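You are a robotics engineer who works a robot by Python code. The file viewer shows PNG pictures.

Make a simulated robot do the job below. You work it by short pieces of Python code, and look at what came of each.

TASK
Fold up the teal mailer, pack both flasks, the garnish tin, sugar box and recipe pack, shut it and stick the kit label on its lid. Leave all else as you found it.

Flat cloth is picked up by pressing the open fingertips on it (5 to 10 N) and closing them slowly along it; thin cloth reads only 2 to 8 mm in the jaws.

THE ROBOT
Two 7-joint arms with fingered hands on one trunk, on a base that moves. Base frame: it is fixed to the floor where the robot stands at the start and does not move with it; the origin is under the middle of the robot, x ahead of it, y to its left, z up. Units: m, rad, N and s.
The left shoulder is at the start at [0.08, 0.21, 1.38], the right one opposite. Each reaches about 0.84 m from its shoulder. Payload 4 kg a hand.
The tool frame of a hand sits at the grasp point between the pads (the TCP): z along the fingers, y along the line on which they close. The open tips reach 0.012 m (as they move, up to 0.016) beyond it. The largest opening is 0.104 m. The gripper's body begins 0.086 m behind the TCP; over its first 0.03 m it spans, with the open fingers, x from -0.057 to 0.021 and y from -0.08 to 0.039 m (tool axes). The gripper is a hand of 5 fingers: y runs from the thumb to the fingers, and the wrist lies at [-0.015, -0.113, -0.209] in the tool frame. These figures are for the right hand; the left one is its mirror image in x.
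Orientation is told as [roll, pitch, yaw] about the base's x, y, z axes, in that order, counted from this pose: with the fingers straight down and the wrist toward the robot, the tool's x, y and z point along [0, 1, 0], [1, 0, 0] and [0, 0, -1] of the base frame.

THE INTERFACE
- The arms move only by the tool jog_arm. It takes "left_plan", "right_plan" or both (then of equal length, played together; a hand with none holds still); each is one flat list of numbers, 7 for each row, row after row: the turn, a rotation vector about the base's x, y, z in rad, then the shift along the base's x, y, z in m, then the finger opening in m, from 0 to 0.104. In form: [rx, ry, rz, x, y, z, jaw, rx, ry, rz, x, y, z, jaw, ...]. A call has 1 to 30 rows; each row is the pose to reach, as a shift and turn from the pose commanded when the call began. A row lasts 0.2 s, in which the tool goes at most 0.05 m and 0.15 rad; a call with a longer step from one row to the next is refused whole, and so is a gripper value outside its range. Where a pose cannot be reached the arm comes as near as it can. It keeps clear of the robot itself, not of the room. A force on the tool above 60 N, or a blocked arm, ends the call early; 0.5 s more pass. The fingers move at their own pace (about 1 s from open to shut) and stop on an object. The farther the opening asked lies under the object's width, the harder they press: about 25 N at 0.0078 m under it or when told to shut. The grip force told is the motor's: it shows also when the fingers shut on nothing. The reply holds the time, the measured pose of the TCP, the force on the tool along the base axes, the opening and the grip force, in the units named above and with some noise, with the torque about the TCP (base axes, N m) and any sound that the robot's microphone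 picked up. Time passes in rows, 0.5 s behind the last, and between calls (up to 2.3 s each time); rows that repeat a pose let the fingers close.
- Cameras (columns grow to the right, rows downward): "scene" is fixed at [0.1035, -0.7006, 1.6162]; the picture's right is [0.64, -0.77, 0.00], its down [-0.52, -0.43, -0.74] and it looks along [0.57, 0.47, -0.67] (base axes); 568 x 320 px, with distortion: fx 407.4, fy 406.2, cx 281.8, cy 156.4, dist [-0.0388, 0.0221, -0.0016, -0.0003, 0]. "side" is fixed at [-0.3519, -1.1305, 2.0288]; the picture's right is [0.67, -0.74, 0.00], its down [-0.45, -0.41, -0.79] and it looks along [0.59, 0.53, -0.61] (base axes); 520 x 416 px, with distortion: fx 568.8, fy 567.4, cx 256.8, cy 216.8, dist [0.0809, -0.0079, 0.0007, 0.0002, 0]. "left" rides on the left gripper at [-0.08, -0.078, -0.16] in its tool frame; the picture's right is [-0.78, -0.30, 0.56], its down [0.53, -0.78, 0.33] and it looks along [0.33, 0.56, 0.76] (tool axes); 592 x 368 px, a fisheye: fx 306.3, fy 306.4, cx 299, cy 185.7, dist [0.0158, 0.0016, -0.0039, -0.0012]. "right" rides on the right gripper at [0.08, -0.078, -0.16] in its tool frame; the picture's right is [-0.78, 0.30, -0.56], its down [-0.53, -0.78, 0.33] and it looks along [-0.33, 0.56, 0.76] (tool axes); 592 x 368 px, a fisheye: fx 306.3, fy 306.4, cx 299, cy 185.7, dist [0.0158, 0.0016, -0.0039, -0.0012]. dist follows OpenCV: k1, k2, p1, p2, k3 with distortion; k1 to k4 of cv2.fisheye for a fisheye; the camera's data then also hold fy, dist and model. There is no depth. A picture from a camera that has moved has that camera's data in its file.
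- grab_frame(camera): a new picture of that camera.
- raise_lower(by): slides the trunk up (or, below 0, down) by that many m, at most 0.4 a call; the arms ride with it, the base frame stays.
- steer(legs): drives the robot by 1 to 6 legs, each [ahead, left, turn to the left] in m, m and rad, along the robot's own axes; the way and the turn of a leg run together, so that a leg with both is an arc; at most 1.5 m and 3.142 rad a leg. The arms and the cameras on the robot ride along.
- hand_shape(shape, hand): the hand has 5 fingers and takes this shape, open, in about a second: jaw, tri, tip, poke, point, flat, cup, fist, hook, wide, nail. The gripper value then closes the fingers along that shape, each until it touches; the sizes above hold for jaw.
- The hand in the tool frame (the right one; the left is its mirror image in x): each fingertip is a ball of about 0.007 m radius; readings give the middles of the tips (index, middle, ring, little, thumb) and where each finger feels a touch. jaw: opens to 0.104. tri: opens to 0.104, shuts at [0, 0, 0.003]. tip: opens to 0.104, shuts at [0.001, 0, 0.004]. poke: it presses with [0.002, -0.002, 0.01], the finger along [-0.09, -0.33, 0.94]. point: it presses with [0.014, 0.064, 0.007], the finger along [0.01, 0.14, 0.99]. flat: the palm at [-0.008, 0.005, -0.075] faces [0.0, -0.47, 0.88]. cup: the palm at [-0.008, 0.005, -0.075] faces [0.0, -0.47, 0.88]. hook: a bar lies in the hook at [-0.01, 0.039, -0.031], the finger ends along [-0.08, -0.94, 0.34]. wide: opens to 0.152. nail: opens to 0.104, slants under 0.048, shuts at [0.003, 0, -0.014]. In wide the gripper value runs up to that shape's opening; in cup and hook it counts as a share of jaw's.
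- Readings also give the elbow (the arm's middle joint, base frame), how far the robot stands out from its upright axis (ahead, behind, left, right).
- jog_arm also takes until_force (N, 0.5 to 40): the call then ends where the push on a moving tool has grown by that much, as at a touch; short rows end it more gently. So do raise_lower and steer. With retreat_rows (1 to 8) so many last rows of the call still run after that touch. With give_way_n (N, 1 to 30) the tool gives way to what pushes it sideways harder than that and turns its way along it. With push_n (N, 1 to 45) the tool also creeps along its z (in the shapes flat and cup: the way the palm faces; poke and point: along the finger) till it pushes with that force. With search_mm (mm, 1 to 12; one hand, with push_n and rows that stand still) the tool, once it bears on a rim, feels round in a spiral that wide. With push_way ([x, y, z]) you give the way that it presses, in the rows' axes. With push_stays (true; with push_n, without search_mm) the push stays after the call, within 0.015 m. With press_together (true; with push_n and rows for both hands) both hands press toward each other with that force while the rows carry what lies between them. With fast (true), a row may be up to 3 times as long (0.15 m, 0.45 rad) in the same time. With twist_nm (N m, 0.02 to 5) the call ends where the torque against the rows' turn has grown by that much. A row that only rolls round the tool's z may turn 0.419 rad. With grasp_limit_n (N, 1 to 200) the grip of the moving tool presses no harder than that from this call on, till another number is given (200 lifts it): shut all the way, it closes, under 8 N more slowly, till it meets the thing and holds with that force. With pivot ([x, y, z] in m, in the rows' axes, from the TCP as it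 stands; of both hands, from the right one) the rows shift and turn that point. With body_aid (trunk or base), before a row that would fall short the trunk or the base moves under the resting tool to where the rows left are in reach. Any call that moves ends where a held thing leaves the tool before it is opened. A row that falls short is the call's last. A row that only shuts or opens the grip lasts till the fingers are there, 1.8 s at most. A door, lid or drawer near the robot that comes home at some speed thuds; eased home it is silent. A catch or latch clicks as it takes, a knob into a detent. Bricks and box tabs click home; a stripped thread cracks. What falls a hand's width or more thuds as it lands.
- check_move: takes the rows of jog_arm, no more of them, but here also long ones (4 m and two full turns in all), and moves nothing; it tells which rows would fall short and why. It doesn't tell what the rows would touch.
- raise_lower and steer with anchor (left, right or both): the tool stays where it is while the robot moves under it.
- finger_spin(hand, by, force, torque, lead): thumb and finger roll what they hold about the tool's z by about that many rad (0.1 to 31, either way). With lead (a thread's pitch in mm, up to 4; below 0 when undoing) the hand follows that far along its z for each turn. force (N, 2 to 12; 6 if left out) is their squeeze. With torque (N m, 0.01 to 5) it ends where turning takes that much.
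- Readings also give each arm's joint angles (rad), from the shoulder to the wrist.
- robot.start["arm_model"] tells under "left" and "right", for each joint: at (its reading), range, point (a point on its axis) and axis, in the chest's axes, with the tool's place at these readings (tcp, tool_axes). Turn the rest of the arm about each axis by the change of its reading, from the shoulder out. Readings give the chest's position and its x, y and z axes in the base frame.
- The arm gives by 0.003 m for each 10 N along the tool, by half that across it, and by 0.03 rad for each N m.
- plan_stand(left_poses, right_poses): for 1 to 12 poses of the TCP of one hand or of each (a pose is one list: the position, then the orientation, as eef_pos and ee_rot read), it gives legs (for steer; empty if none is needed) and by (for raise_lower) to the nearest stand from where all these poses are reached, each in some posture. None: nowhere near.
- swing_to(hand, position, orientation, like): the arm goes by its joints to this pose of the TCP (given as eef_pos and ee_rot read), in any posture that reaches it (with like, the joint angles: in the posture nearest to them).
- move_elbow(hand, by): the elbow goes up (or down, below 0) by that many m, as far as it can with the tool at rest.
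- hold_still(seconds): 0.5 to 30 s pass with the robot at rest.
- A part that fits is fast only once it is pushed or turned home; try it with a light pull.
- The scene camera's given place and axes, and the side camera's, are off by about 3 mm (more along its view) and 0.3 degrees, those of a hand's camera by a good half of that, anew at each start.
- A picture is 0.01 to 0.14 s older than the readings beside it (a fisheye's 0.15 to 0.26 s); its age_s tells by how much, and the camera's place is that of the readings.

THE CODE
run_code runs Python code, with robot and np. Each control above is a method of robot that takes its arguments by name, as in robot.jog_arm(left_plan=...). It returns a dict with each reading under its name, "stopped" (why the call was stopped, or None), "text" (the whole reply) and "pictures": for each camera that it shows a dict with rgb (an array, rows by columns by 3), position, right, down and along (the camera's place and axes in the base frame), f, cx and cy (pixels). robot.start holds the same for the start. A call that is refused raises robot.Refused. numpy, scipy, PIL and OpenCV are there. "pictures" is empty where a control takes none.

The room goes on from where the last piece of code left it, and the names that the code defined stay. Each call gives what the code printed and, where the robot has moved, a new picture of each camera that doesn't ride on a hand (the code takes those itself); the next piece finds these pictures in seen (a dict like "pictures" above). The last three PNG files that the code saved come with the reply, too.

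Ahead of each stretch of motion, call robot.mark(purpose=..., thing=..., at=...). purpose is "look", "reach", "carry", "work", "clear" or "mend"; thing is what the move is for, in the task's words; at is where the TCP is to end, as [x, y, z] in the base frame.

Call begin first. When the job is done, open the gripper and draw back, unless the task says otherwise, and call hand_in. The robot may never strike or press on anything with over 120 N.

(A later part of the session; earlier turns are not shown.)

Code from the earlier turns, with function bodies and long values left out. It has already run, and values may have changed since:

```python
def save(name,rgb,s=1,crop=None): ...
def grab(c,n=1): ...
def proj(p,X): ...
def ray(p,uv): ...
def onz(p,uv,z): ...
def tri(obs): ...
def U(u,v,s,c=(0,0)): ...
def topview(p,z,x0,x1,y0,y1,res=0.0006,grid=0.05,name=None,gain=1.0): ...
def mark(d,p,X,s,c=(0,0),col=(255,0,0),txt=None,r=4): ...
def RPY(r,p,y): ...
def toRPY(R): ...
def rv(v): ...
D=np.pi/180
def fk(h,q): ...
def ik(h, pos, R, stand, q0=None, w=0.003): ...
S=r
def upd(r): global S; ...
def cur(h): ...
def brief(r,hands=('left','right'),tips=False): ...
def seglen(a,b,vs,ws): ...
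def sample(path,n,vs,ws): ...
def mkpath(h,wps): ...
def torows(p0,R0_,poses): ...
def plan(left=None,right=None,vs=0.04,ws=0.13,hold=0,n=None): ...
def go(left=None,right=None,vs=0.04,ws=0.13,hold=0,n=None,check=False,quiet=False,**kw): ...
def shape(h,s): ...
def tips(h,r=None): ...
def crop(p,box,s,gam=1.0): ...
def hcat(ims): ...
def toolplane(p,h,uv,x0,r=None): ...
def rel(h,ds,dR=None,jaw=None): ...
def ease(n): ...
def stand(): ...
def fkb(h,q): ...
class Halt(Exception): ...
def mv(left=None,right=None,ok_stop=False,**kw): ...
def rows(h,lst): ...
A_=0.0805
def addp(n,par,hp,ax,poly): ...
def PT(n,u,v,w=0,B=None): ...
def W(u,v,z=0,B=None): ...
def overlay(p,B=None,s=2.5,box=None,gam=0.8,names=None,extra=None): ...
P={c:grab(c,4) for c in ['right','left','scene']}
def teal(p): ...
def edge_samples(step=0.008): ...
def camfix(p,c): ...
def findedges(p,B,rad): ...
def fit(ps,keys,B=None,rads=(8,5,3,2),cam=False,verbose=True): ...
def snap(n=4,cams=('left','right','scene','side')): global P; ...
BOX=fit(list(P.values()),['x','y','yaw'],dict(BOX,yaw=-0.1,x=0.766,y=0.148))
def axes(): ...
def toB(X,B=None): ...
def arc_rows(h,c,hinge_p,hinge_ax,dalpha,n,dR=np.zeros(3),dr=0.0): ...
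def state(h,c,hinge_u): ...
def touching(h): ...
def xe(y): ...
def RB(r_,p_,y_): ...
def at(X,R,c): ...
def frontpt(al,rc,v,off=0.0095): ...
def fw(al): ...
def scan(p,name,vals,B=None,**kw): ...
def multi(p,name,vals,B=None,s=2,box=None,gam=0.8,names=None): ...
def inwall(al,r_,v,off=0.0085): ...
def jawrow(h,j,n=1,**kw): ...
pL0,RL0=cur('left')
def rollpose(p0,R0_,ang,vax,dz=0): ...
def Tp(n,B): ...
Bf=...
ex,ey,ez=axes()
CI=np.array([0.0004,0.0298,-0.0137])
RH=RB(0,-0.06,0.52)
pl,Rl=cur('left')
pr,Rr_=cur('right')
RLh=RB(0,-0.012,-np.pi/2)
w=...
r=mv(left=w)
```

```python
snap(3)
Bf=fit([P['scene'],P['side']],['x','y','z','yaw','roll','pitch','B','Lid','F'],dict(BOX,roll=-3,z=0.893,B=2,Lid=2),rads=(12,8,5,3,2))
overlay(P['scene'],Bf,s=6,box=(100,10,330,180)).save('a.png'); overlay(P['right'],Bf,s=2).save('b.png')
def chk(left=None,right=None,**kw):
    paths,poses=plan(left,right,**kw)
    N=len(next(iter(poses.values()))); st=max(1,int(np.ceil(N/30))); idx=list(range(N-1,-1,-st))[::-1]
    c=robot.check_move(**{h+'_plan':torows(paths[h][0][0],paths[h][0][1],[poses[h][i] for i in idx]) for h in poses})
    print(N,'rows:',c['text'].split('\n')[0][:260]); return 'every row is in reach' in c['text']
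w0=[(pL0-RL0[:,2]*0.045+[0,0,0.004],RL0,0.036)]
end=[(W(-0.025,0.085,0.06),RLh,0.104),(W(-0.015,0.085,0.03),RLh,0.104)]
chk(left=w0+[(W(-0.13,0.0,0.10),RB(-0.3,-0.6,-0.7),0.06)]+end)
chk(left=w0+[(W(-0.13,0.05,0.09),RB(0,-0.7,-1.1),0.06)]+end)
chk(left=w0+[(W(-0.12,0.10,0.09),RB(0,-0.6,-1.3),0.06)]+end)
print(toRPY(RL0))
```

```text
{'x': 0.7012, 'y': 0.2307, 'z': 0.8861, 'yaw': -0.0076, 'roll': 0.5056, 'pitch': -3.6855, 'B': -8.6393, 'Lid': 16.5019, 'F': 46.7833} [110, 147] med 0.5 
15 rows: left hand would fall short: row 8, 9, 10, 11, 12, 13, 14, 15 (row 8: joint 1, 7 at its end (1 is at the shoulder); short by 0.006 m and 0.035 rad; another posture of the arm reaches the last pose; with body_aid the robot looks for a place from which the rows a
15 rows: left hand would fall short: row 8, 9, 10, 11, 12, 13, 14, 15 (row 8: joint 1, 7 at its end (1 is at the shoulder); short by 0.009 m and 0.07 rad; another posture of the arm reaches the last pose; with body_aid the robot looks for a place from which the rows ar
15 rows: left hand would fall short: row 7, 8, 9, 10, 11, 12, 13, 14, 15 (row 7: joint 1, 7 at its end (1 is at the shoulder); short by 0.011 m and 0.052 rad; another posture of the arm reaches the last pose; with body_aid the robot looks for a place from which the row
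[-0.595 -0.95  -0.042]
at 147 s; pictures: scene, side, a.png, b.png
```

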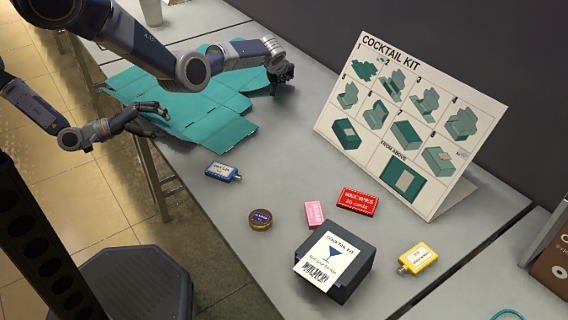

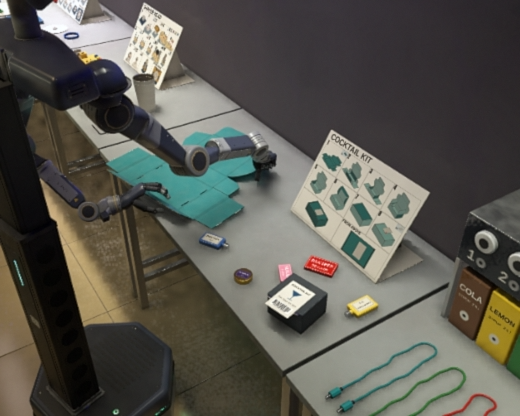

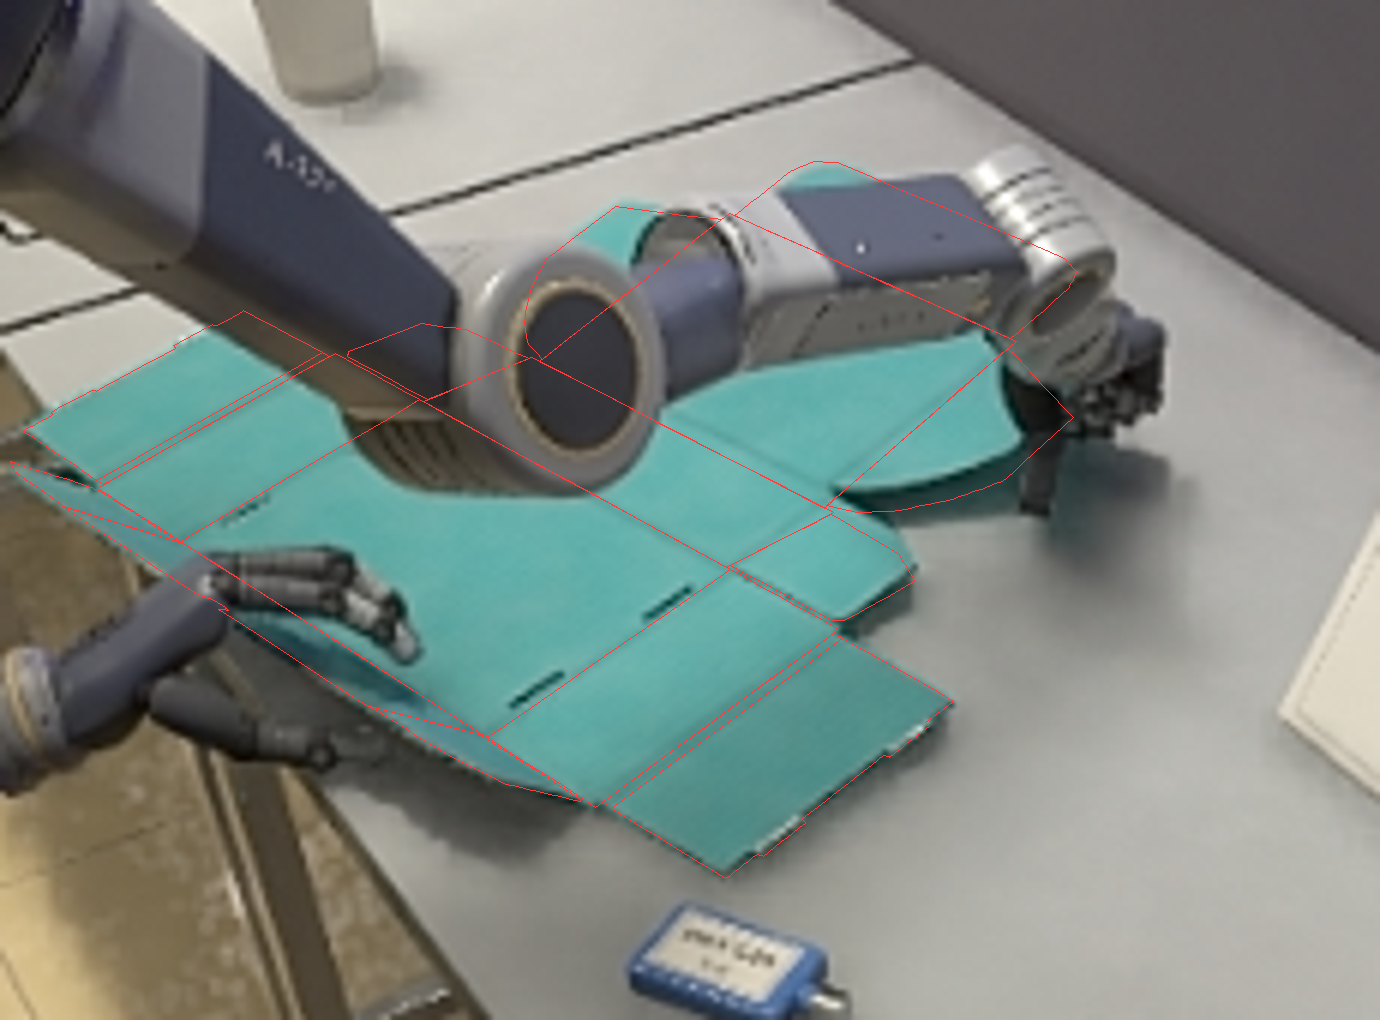

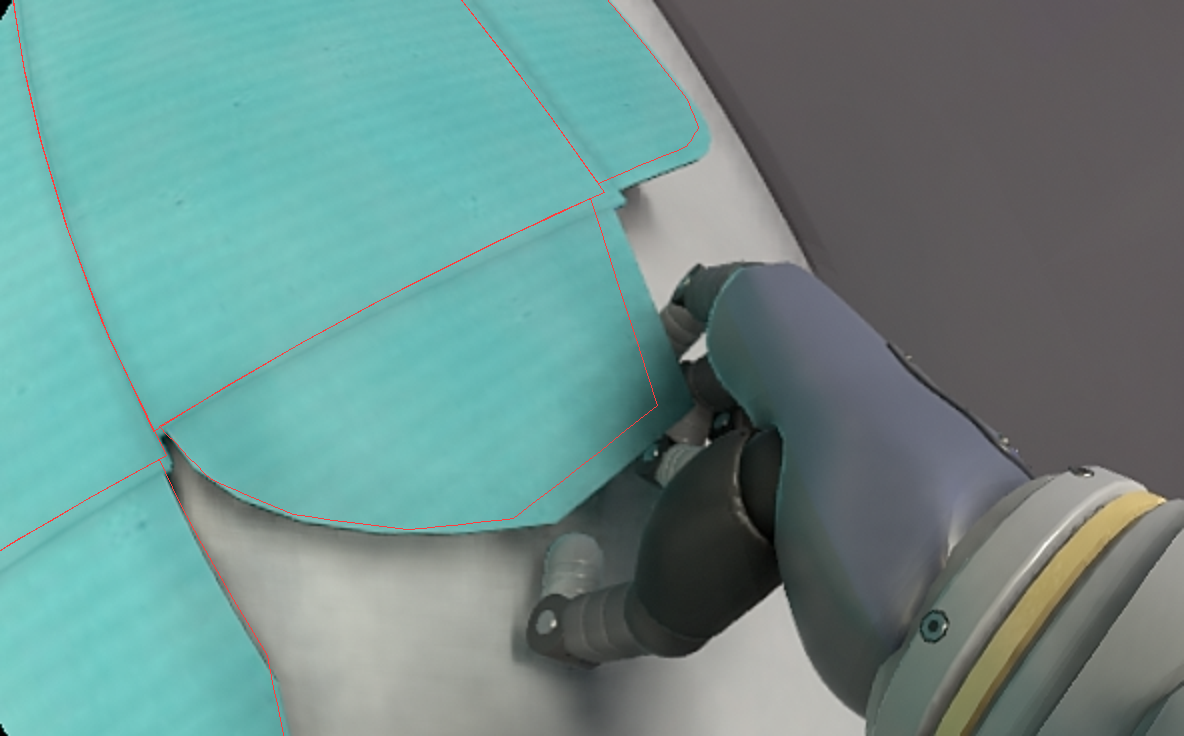

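```python
BOX.update(x=0.704,y=0.23,yaw=-0.02); ex,ey,ez=axes(); RLh=RB(0,-0.012,-np.pi/2)
robot.mark(purpose="reach",thing="mailer base, to hold it",at=list(W(-0.015,0.085,0.012)))
r=mv(left=w0+[(W(-0.13,-0.04,0.105),RB(0,-0.45,0.0),0.06),(W(-0.07,0.04,0.11),RB(0,-0.15,-0.3),0.09)]); print(S['left_elbow'])
end=[(W(-0.025,0.085,0.07),RLh,0.104),(W(-0.015,0.085,0.035),RLh,0.104)]
chk(left=end)
def simswing(h,pos,R,like):
    qa=np.array(S[h+'_joint angles']); qb,e1,er,el=ik(h,pos,R,stand(),np.array(like,float)); print('target',qb.round(2),round(e1,4),el.round(2))
    for t in np.linspace(0,1,7):
        a,B,pts=fkb(h,qa+(qb-qa)*t); print('  ',a.round(3),toRPY(B).round(2),'elbow',pts[3].round(2))
    return qb
qb=simswing('left',end[0][0],RLh,[0.1,0.3,-0.1,1.3,0.7,-1.55,-1.55])
```

```text
t 150.0 stopped: None
  left [0.6344 0.2706 0.9914] rot [ 0.    -0.144 -0.32 ] F [-0.4  1.5  0.3] T [ 0.03  0.03 -0.01] op 0.0923 g 0.0 q [-0.19 -0.35 -0.32  2.1  -0.24 -0.98  0.18]
  > right_touch: [-, [-0.0065, 0.02, -0.0353], -, -, -]
  > left joints allow a turn about the tool's z of: [1.92, -1.222]
  > stops so far: 3
[0.244, 0.462, 1.1057]
11 rows: every row is in reach
target [ 0.09  0.22 -0.12  1.54  0.69 -1.71 -1.44] 0.0 [0.41 0.44 1.08]
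   [0.633 0.273 0.993] [-0.   -0.15 -0.32] elbow [0.24 0.46 1.11]
   [0.637 0.285 0.963] [ 0.07 -0.01 -0.48] elbow [0.27 0.45 1.1 ]
   [0.64  0.294 0.943] [ 0.08  0.11 -0.66] elbow [0.29 0.45 1.09]
   [0.646 0.302 0.932] [ 0.04  0.18 -0.88] elbow [0.32 0.44 1.08]
   [0.654 0.308 0.93 ] [-0.01  0.18 -1.11] elbow [0.35 0.44 1.08]
   [0.665 0.312 0.937] [-0.03  0.11 -1.35] elbow [0.38 0.44 1.08]
   [0.679 0.316 0.952] [-0.   -0.01 -1.59] elbow [0.41 0.44 1.08]
at 150 s; pictures: scene, side
```

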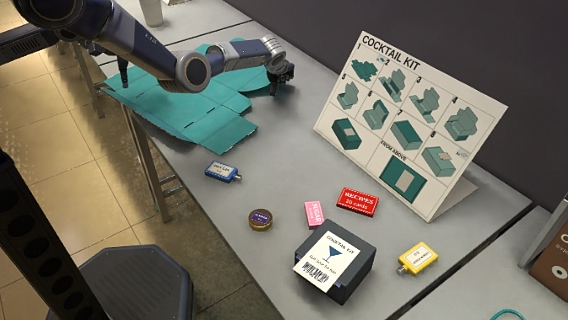

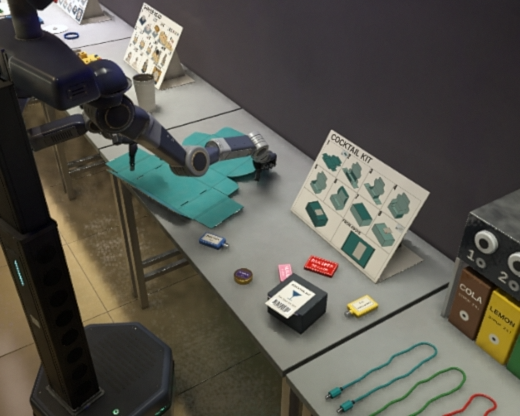

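```python
r=mv(left=end+[(W(-0.015,0.085,0.014),RLh,0.104)],vs=0.035,quiet=True)
robot.mark(purpose="work",thing="mailer base, held down",at=list(W(-0.015,0.085,0.01)))
r=upd(robot.jog_arm(left_plan=rel('left',[[0,0,-0.003]]*5),push_n=24,push_stays=True,push_way=[0,0,-1],grasp_limit_n=200)); brief(r)
snap(3)
Bf=fit([P['scene'],P['side']],['x','y','yaw','B','Lid','F','WR'],dict(BOX,B=6,Lid=5,WR=3),rads=(12,8,5,3,2))
overlay(P['scene'],Bf,s=6,box=(100,10,330,180)).save('a.png'); overlay(P['right'],Bf,s=2).save('b.png')
print(toB(tips('right'),Bf))
```

```text
t 154.3 stopped: None
  left [0.6916 0.3168 0.8922] rot [ 0.009 -0.038 -1.594] F [-3.4  3.7 26.4] T [-0.58 -0.07 -0.05] op 0.1022 g 0.1 q [-0.11  0.23  0.15  1.32  0.65 -1.59 -1.64]
  right [0.9567 0.0369 0.886 ] rot [ 0.    -0.059  0.482] F [ 0.6 -1.4 -0.7] T [0.   0.05 0.03] op 0.0455 g 0.0 q [ 0.22  0.81 -0.45  0.49  0.84 -0.68 -0.78]
  > left_mean force: [-2.26, 2.49, 21.14]
  > left_still pressing with: 24
  > left_touch: [-, [0.0083, 0.0611, 0.0103], -, -, [-0.0004, -0.0613, 0.0068]]
  > right_mean force: [0.89, -0.82, -1.08]
  > right_touch: [-, [-0.0045, 0.0201, -0.0352], -, -, -]
  > left joints allow a turn about the tool's z of: [1.92, -4.363]
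  > stops so far: 3
{'x': 0.6913, 'y': 0.2267, 'yaw': 0.0076, 'B': 6.2814, 'Lid': 5.3171, 'F': 50.7676, 'WR': -15.9792} [124, 150] med 0.77 
[[ 0.2895 -0.1782  0.0184]
 [ 0.2629 -0.2025  0.0498]
 [ 0.2663 -0.2186  0.0578]
 [ 0.2702 -0.2291  0.0647]
 [ 0.2348 -0.2048  0.0159]]
at 154 s; pictures: scene, side, a.png, b.png
```

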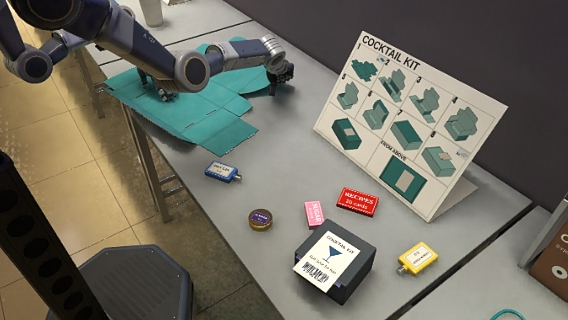

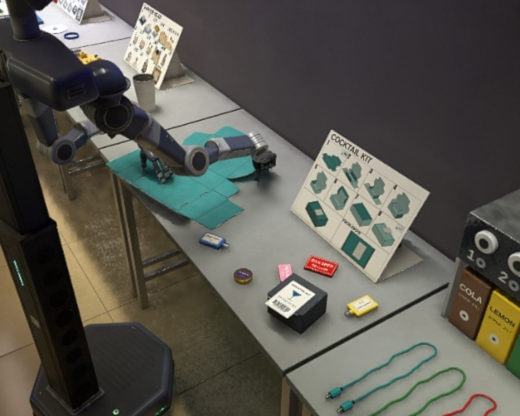

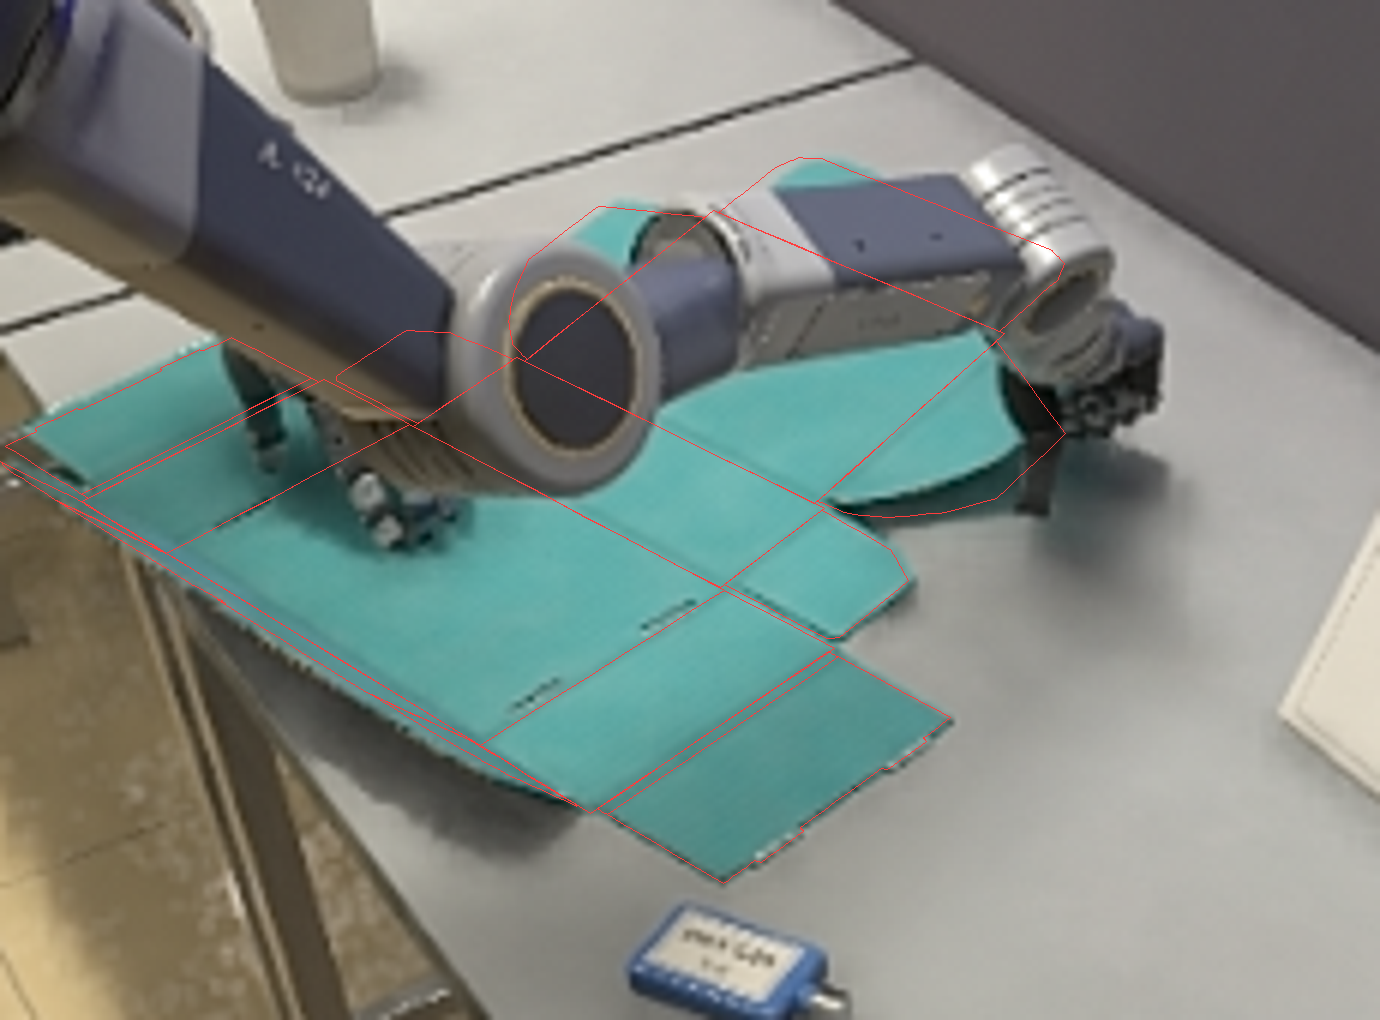

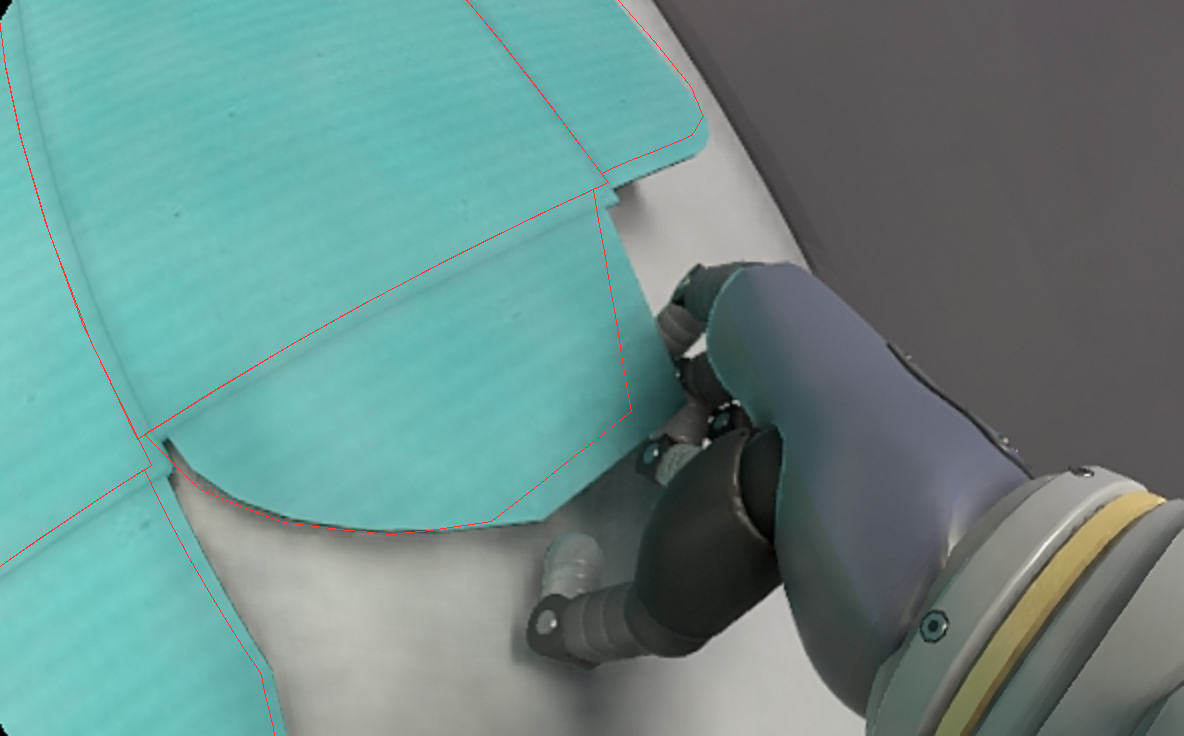

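```python
def score(ps,B):
    return sum(len(findedges(p,B,1)) for p in ps)
def mfit(ps,keys,B,spread,n=8,rads=(6,4,3,2),seed=0):
    rng=np.random.default_rng(seed); best=None
    for i in range(n):
        B1=dict(B)
        if i:
            for k,s in spread.items(): B1[k]=B1.get(k,0)+rng.normal()*s
        try: B2=fit(ps,keys,B1,rads=rads,verbose=False)
        except Exception as ex_: continue
        sc=score(ps,B2)
        if best is None or sc>best[0]: best=(sc,B2)
    print(best[0],{k:round(best[1][k],4) for k in keys}); return best[1]
Bf=mfit([P['scene'],P['side'],P['right'],P['left']],['x','y','yaw','B','Lid','F','WR'],dict(BOX,x=0.699,y=0.229,yaw=-0.02,B=5,Lid=6,WR=4,F=40),dict(x=0.003,y=0.003,yaw=0.01,F=5,WR=3))
overlay(P['scene'],Bf,s=5,box=(100,10,330,180)).save('a.png'); overlay(P['right'],Bf,s=2).save('b.png')
print(toB(tips('right'),Bf))
```

```text
367 {'x': 0.6981, 'y': 0.2308, 'yaw': -0.0179, 'B': 4.3094, 'Lid': 7.0184, 'F': 40.5619, 'WR': 7.8947}
[[ 0.2872 -0.1751  0.0184]
 [ 0.2613 -0.2     0.0498]
 [ 0.265  -0.216   0.0578]
 [ 0.2693 -0.2265  0.0647]
 [ 0.2333 -0.203   0.0159]]
at 154 s; pictures: a.png, b.png
```

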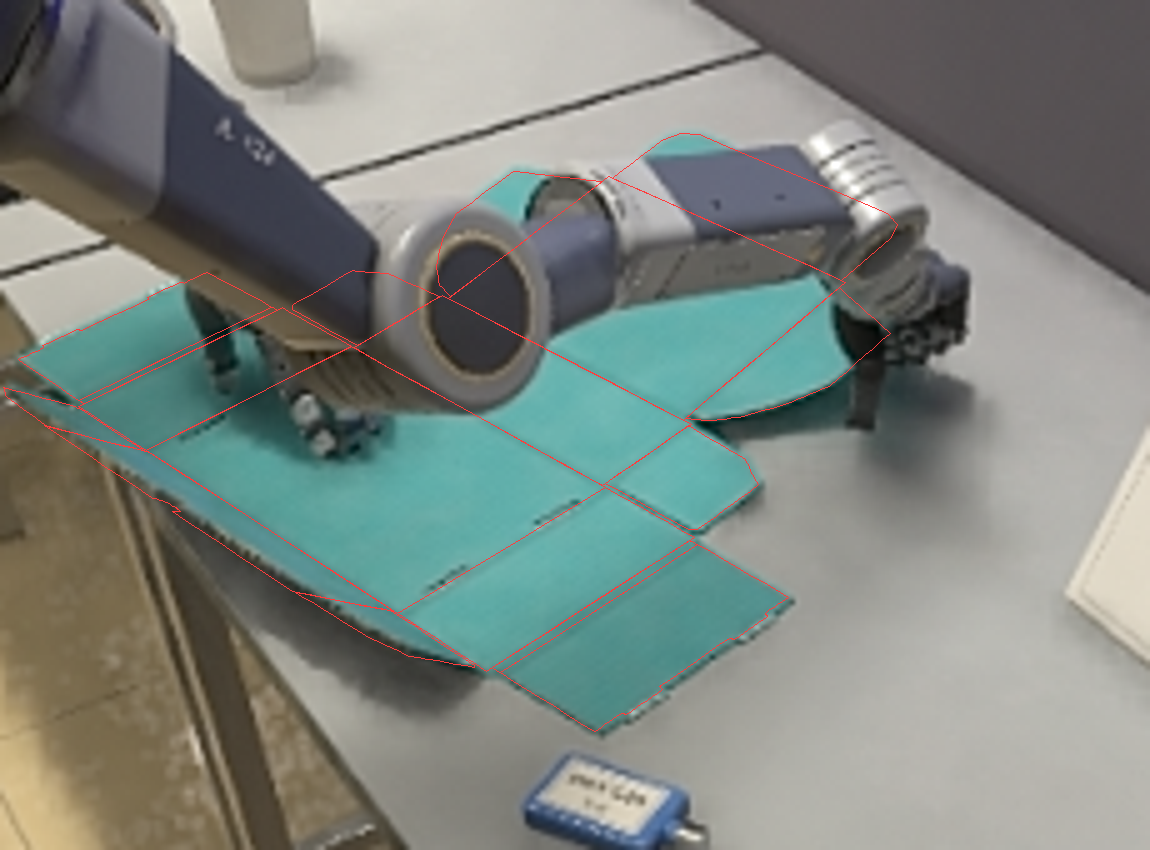

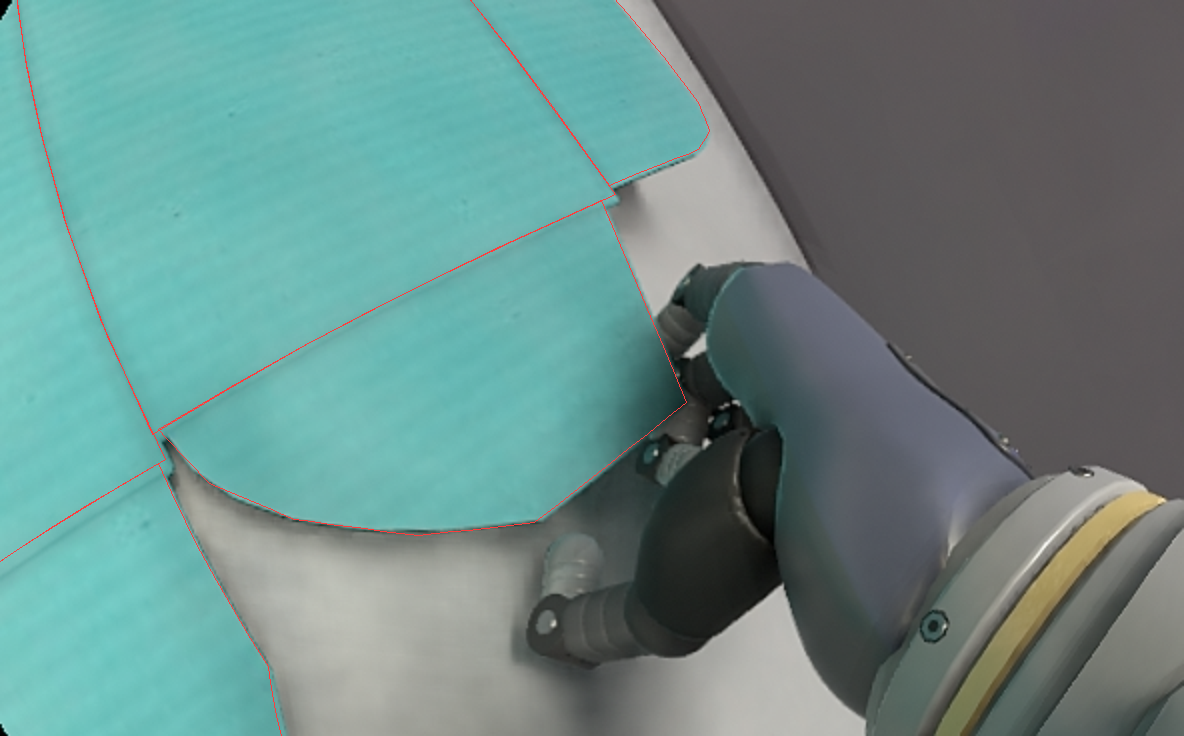

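```python
BOX.update(x=0.6981,y=0.2308,yaw=-0.018,F=41); ex,ey,ez=axes()
robot.mark(purpose="work",thing="mailer back wall",at=list(W(0.11,-0.18,0.19)))
r=jawrow('right',0.028); print(toB(tips('right')))
CM=np.array([-0.0045,0.020,-0.035])
o,way,r0=arc_rows('right',CM,W(A_,0,-0.001),-ey,22*D,8,dR=0.28*ex+0.15*ey,dr=-0.002)
way=0.8*way+0.6*ey; way/=np.linalg.norm(way)
rw=rows('right',o+[o[-1]]*2); print(robot.check_move(right_plan=rw)['text'][:100])
r=upd(robot.jog_arm(right_plan=rw,push_n=3,push_way=list(map(float,way)))); brief(r,('right',)); state('right',CM,A_); print(toB(tips('right')))
snap(2)
Bf=mfit([P['scene'],P['side'],P['right']],['B','Lid','WR'],dict(BOX,B=22,Lid=12,WR=12),dict(B=5,Lid=4,WR=5),n=5)
overlay(P['scene'],Bf,s=5,box=(100,0,330,170)).save('a.png'); overlay(P['right'],Bf,s=2).save('b.png')
```

```text
t 156.4 stopped: None
  right [0.9576 0.0351 0.8862] rot [-0.003 -0.061  0.481] F [ 0.2 -0.3 -1. ] T [-0.01  0.   -0.03] op 0.0274 g 0.2 q [ 0.22  0.82 -0.45  0.47  0.84 -0.67 -0.79]
  > left_mean force: [-4.06, 4.75, 24.66]
  > left_still pressing with: 24
  > left_touch: [-, [0.0094, 0.0627, 0.0124], -, -, [-0.0022, -0.0639, 0.0072]]
  > right_mean force: [-0.04, -0.44, -0.96]
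  > right_touch: [-, [-0.0053, 0.0188, -0.0341], -, -, -]
  > right joints allow a turn about the tool's z of: [1.396, -0.349]
  > stops so far: 3
[[ 0.2794 -0.1788  0.0187]
 [ 0.2621 -0.2016  0.0488]
 [ 0.2658 -0.2176  0.0581]
 [ 0.2699 -0.2289  0.0648]
 [ 0.2421 -0.2004  0.0172]]
every row is in reach
right fingertips at the last pose, as now bent (base frame): [[0.941, 0.054, 0
t 159.0 stopped: None
  right [0.9194 0.0483 0.9601] rot [ 0.313 -0.06   0.465] F [ 2.9 -1.6 -1.2] T [ 0.    0.05 -0.01] op 0.0288 g 0.2 q [ 0.34  0.77 -0.38  0.75  0.94 -1.07 -0.66]
  > left_mean force: [-4.13, 6.33, 24.05]
  > left_still pressing with: 24
  > left_touch: [-, [0.008, 0.0612, 0.0118], -, -, [-0.003, -0.0664, 0.0068]]
  > right_mean force: [0.85, -0.87, -1.69]
  > right_touch: [[0.0063, 0.04, -0.0309], -, -, -, [0.008, -0.0182, -0.009]]
  > right joints allow a turn about the tool's z of: [1.92, -0.524]
  > stops so far: 3
   contact [ 0.2475 -0.1834  0.1102] r 0.2009 alpha 33.8 Frad -0.22 Ftan -1.89
[[ 0.2433 -0.1706  0.0927]
 [ 0.2302 -0.2015  0.1181]
 [ 0.235  -0.219   0.1216]
 [ 0.2398 -0.2316  0.1243]
 [ 0.2058 -0.1918  0.0909]]
329 {'B': 20.0786, 'Lid': 11.9638, 'WR': 20.9127}
at 159 s; pictures: scene, side, a.png, b.png
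```

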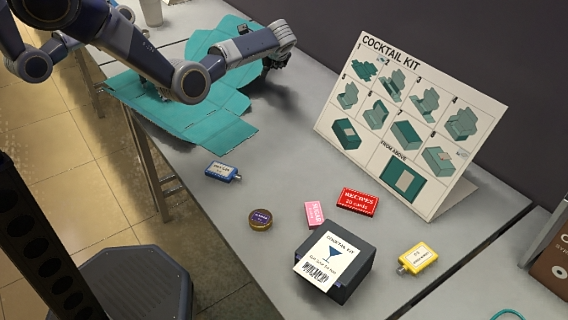

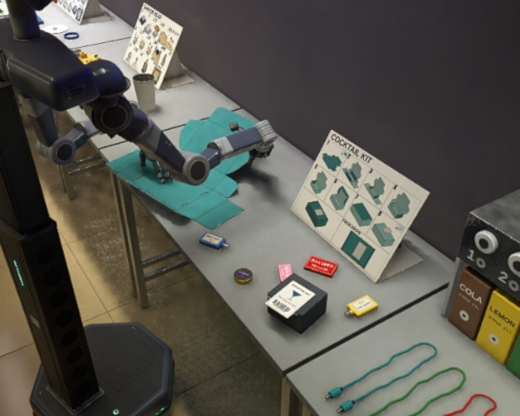

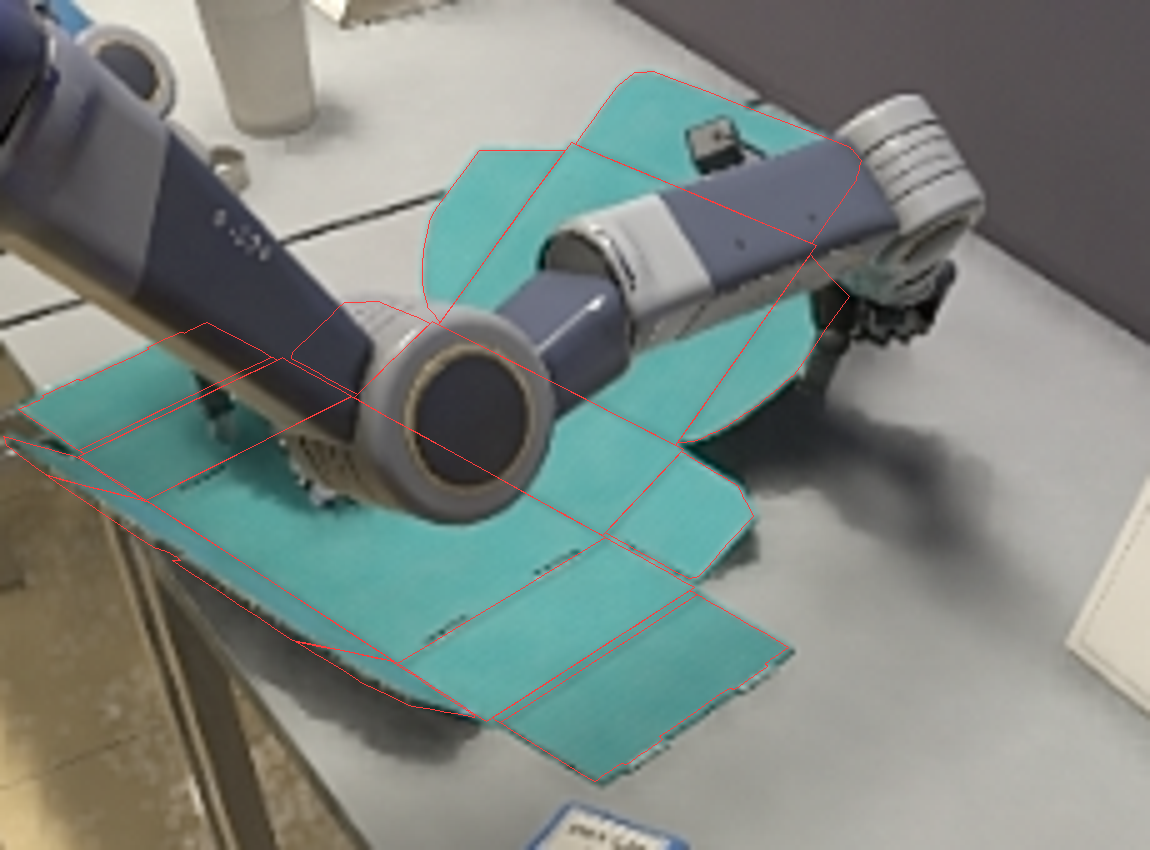

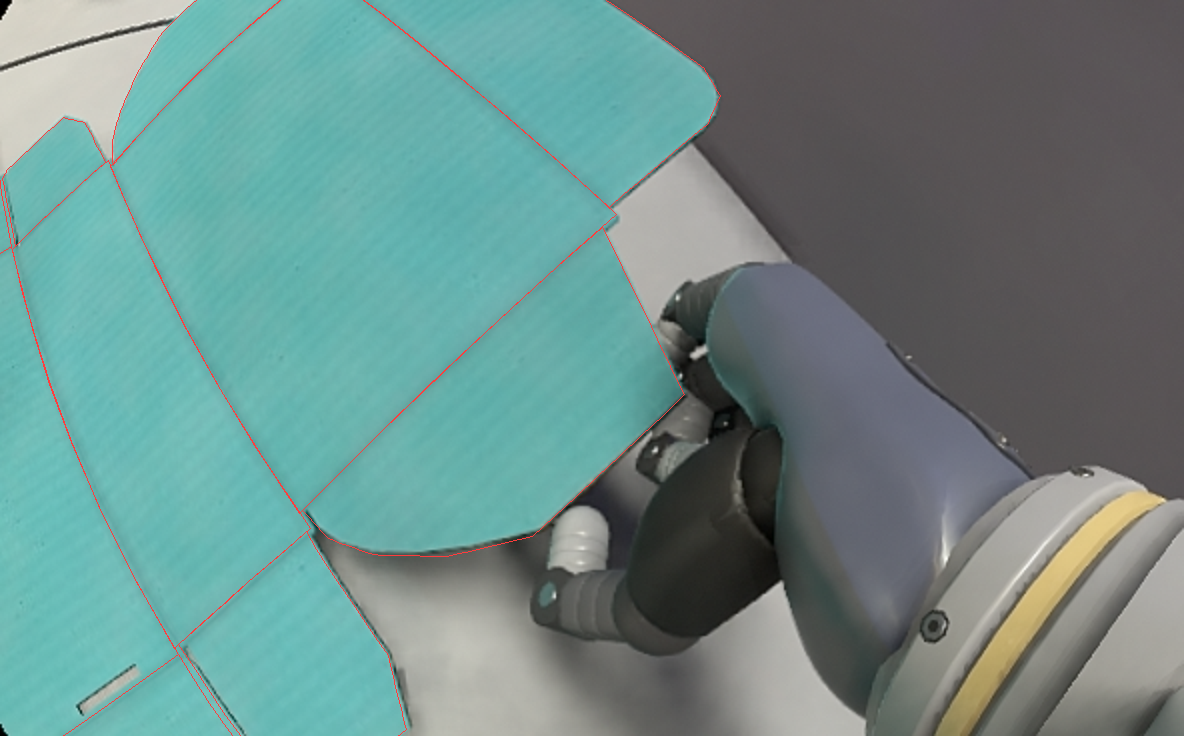

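```python
def backpt(al,r_,v): 
    a=al*D; return W(A_+r_*np.cos(a),v,r_*np.sin(a))
CIc=np.array(S['right_fingertips'][0]); print(CIc)
def bw(al,r_,v,R,j=0.028): return (at(backpt(al,r_,v),R,CIc),R,j)
w=[bw(36,0.190,-0.169,RB(0.15,0.08,0.45)),bw(43,0.194,-0.162,RB(0.03,0.15,0.35)),bw(50,0.199,-0.15,RB(0,0.15,0.2))]
r=mv(right=w,vs=0.012,ws=0.07,hold=2); print(toB(tips('right')[0]))
snap(2)
Bf=mfit([P['scene'],P['side'],P['right']],['B','Lid','WR'],dict(BOX,B=46,Lid=9,WR=10),dict(B=5,Lid=4,WR=5),n=5)
overlay(P['scene'],Bf,s=5,box=(100,0,330,170)).save('a.png'); overlay(P['right'],Bf,s=2).save('b.png')
```

```text
[ 0.0028  0.0212 -0.0142]
t 163.6 stopped: None
  right [0.8827 0.0708 1.0239] rot [0.003 0.151 0.18 ] F [ 1.5 -2.2 -0.4] T [ 0.01  0.05 -0.03] op 0.028 g 0.0 q [ 0.28  0.72 -0.57  1.25  0.33 -1.37  0.11]
  > left_mean force: [-3.93, 5.07, 23.96]
  > left_still pressing with: 24
  > left_touch: [-, [0.0083, 0.0621, 0.0109], -, -, [-0.0032, -0.0662, 0.0073]]
  > right_mean force: [1.34, -1.7, -1.41]
  > right_touch: [[0.0086, 0.0213, -0.0157], -, -, -, -]
  > right joints allow a turn about the tool's z of: [1.745, -1.396]
  > stops so far: 3
[ 0.2103 -0.1499  0.1504]
271 {'B': 26.791, 'Lid': 17.0394, 'WR': 56.5459}
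at 164 s; pictures: scene, side, a.png, b.png
```

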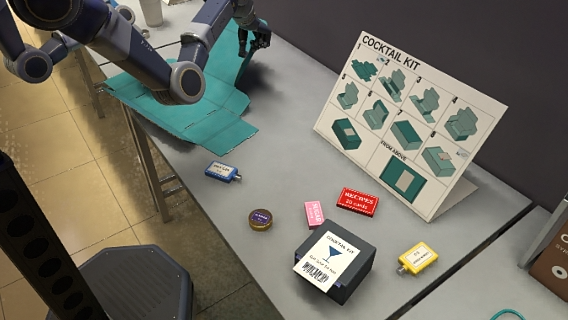

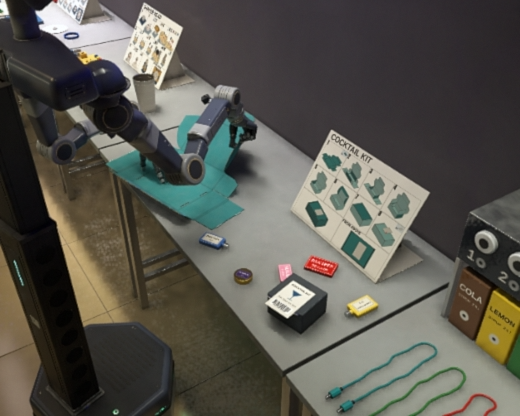

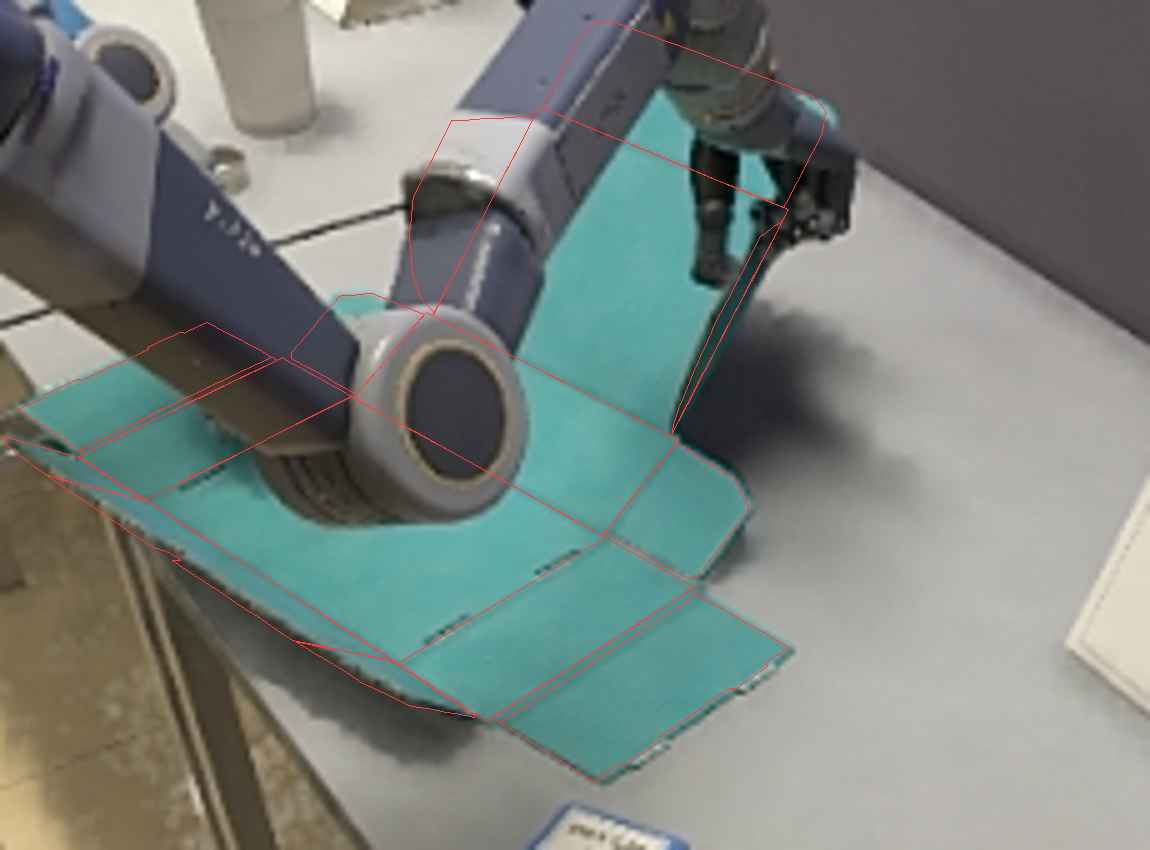

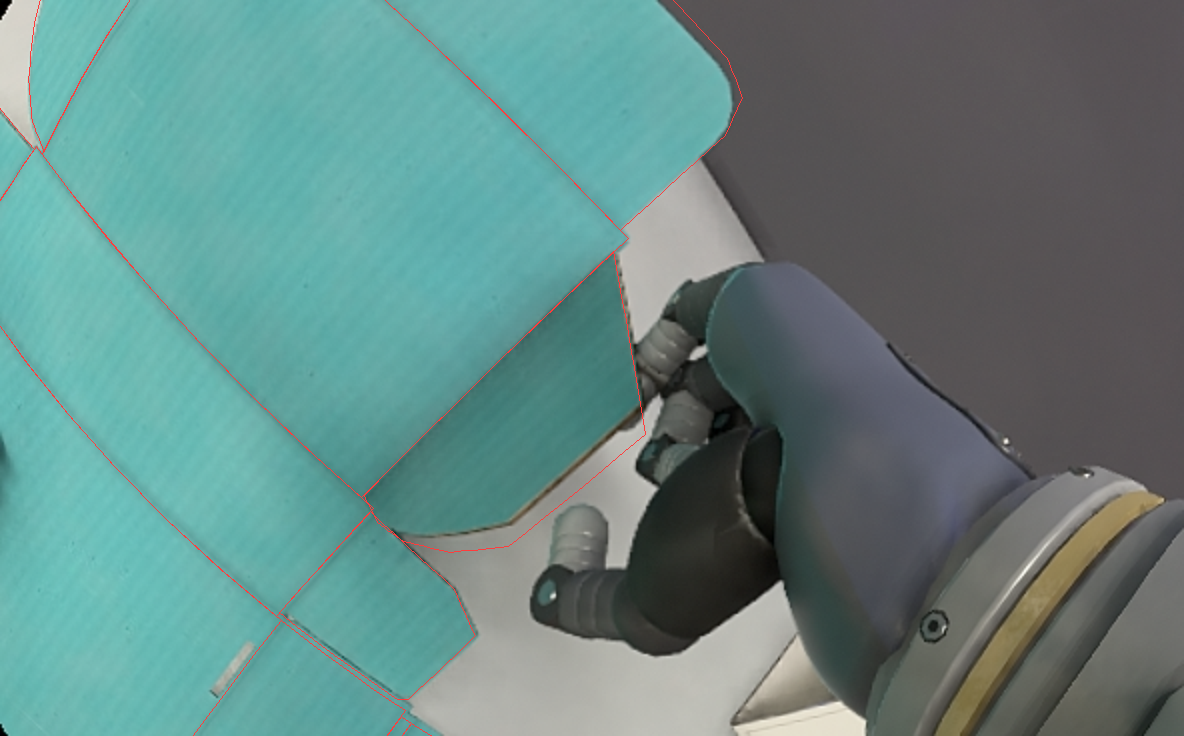

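```python
w=[bw(a,0.199-0.005*(a-50)/35,-0.152,RB(0,0.15-0.15*(a-50)/35,0.2)) for a in range(55,86,5)]
r=mv(right=w,vs=0.015,hold=2); print(toB(tips('right')[0]))
snap(2)
Bf=mfit([P['scene'],P['side'],P['right']],['B','Lid','WR'],dict(BOX,B=68,Lid=10,WR=55),dict(B=5,Lid=4,WR=5),n=5)
overlay(P['scene'],Bf,s=5,box=(100,0,330,170)).save('a.png'); overlay(P['right'],Bf,s=2).save('b.png')
```

```text
t 168.5 stopped: None
  right [0.7706 0.0692 1.0617] rot [ 0.    -0.002  0.182] F [ 0.5 -0.1 -0.4] T [-0.04  0.04 -0.06] op 0.0282 g 0.0 q [ 0.48  0.34 -0.65  1.88  0.18 -1.5   0.08]
  > left_mean force: [-3.2, 4.25, 23.36]
  > left_still pressing with: 24
  > left_touch: [-, [0.008, 0.0617, 0.0123], -, -, [-0.0034, -0.0663, 0.0072]]
  > right_mean force: [-0.16, 0.15, 0.01]
  > right joints allow a turn about the tool's z of: [1.222, -3.491]
  > stops so far: 3
[ 0.0957 -0.1541  0.1923]
168 {'B': 52.8933, 'Lid': 34.3286, 'WR': 52.7316}
at 169 s; pictures: scene, side, a.png, b.png
```

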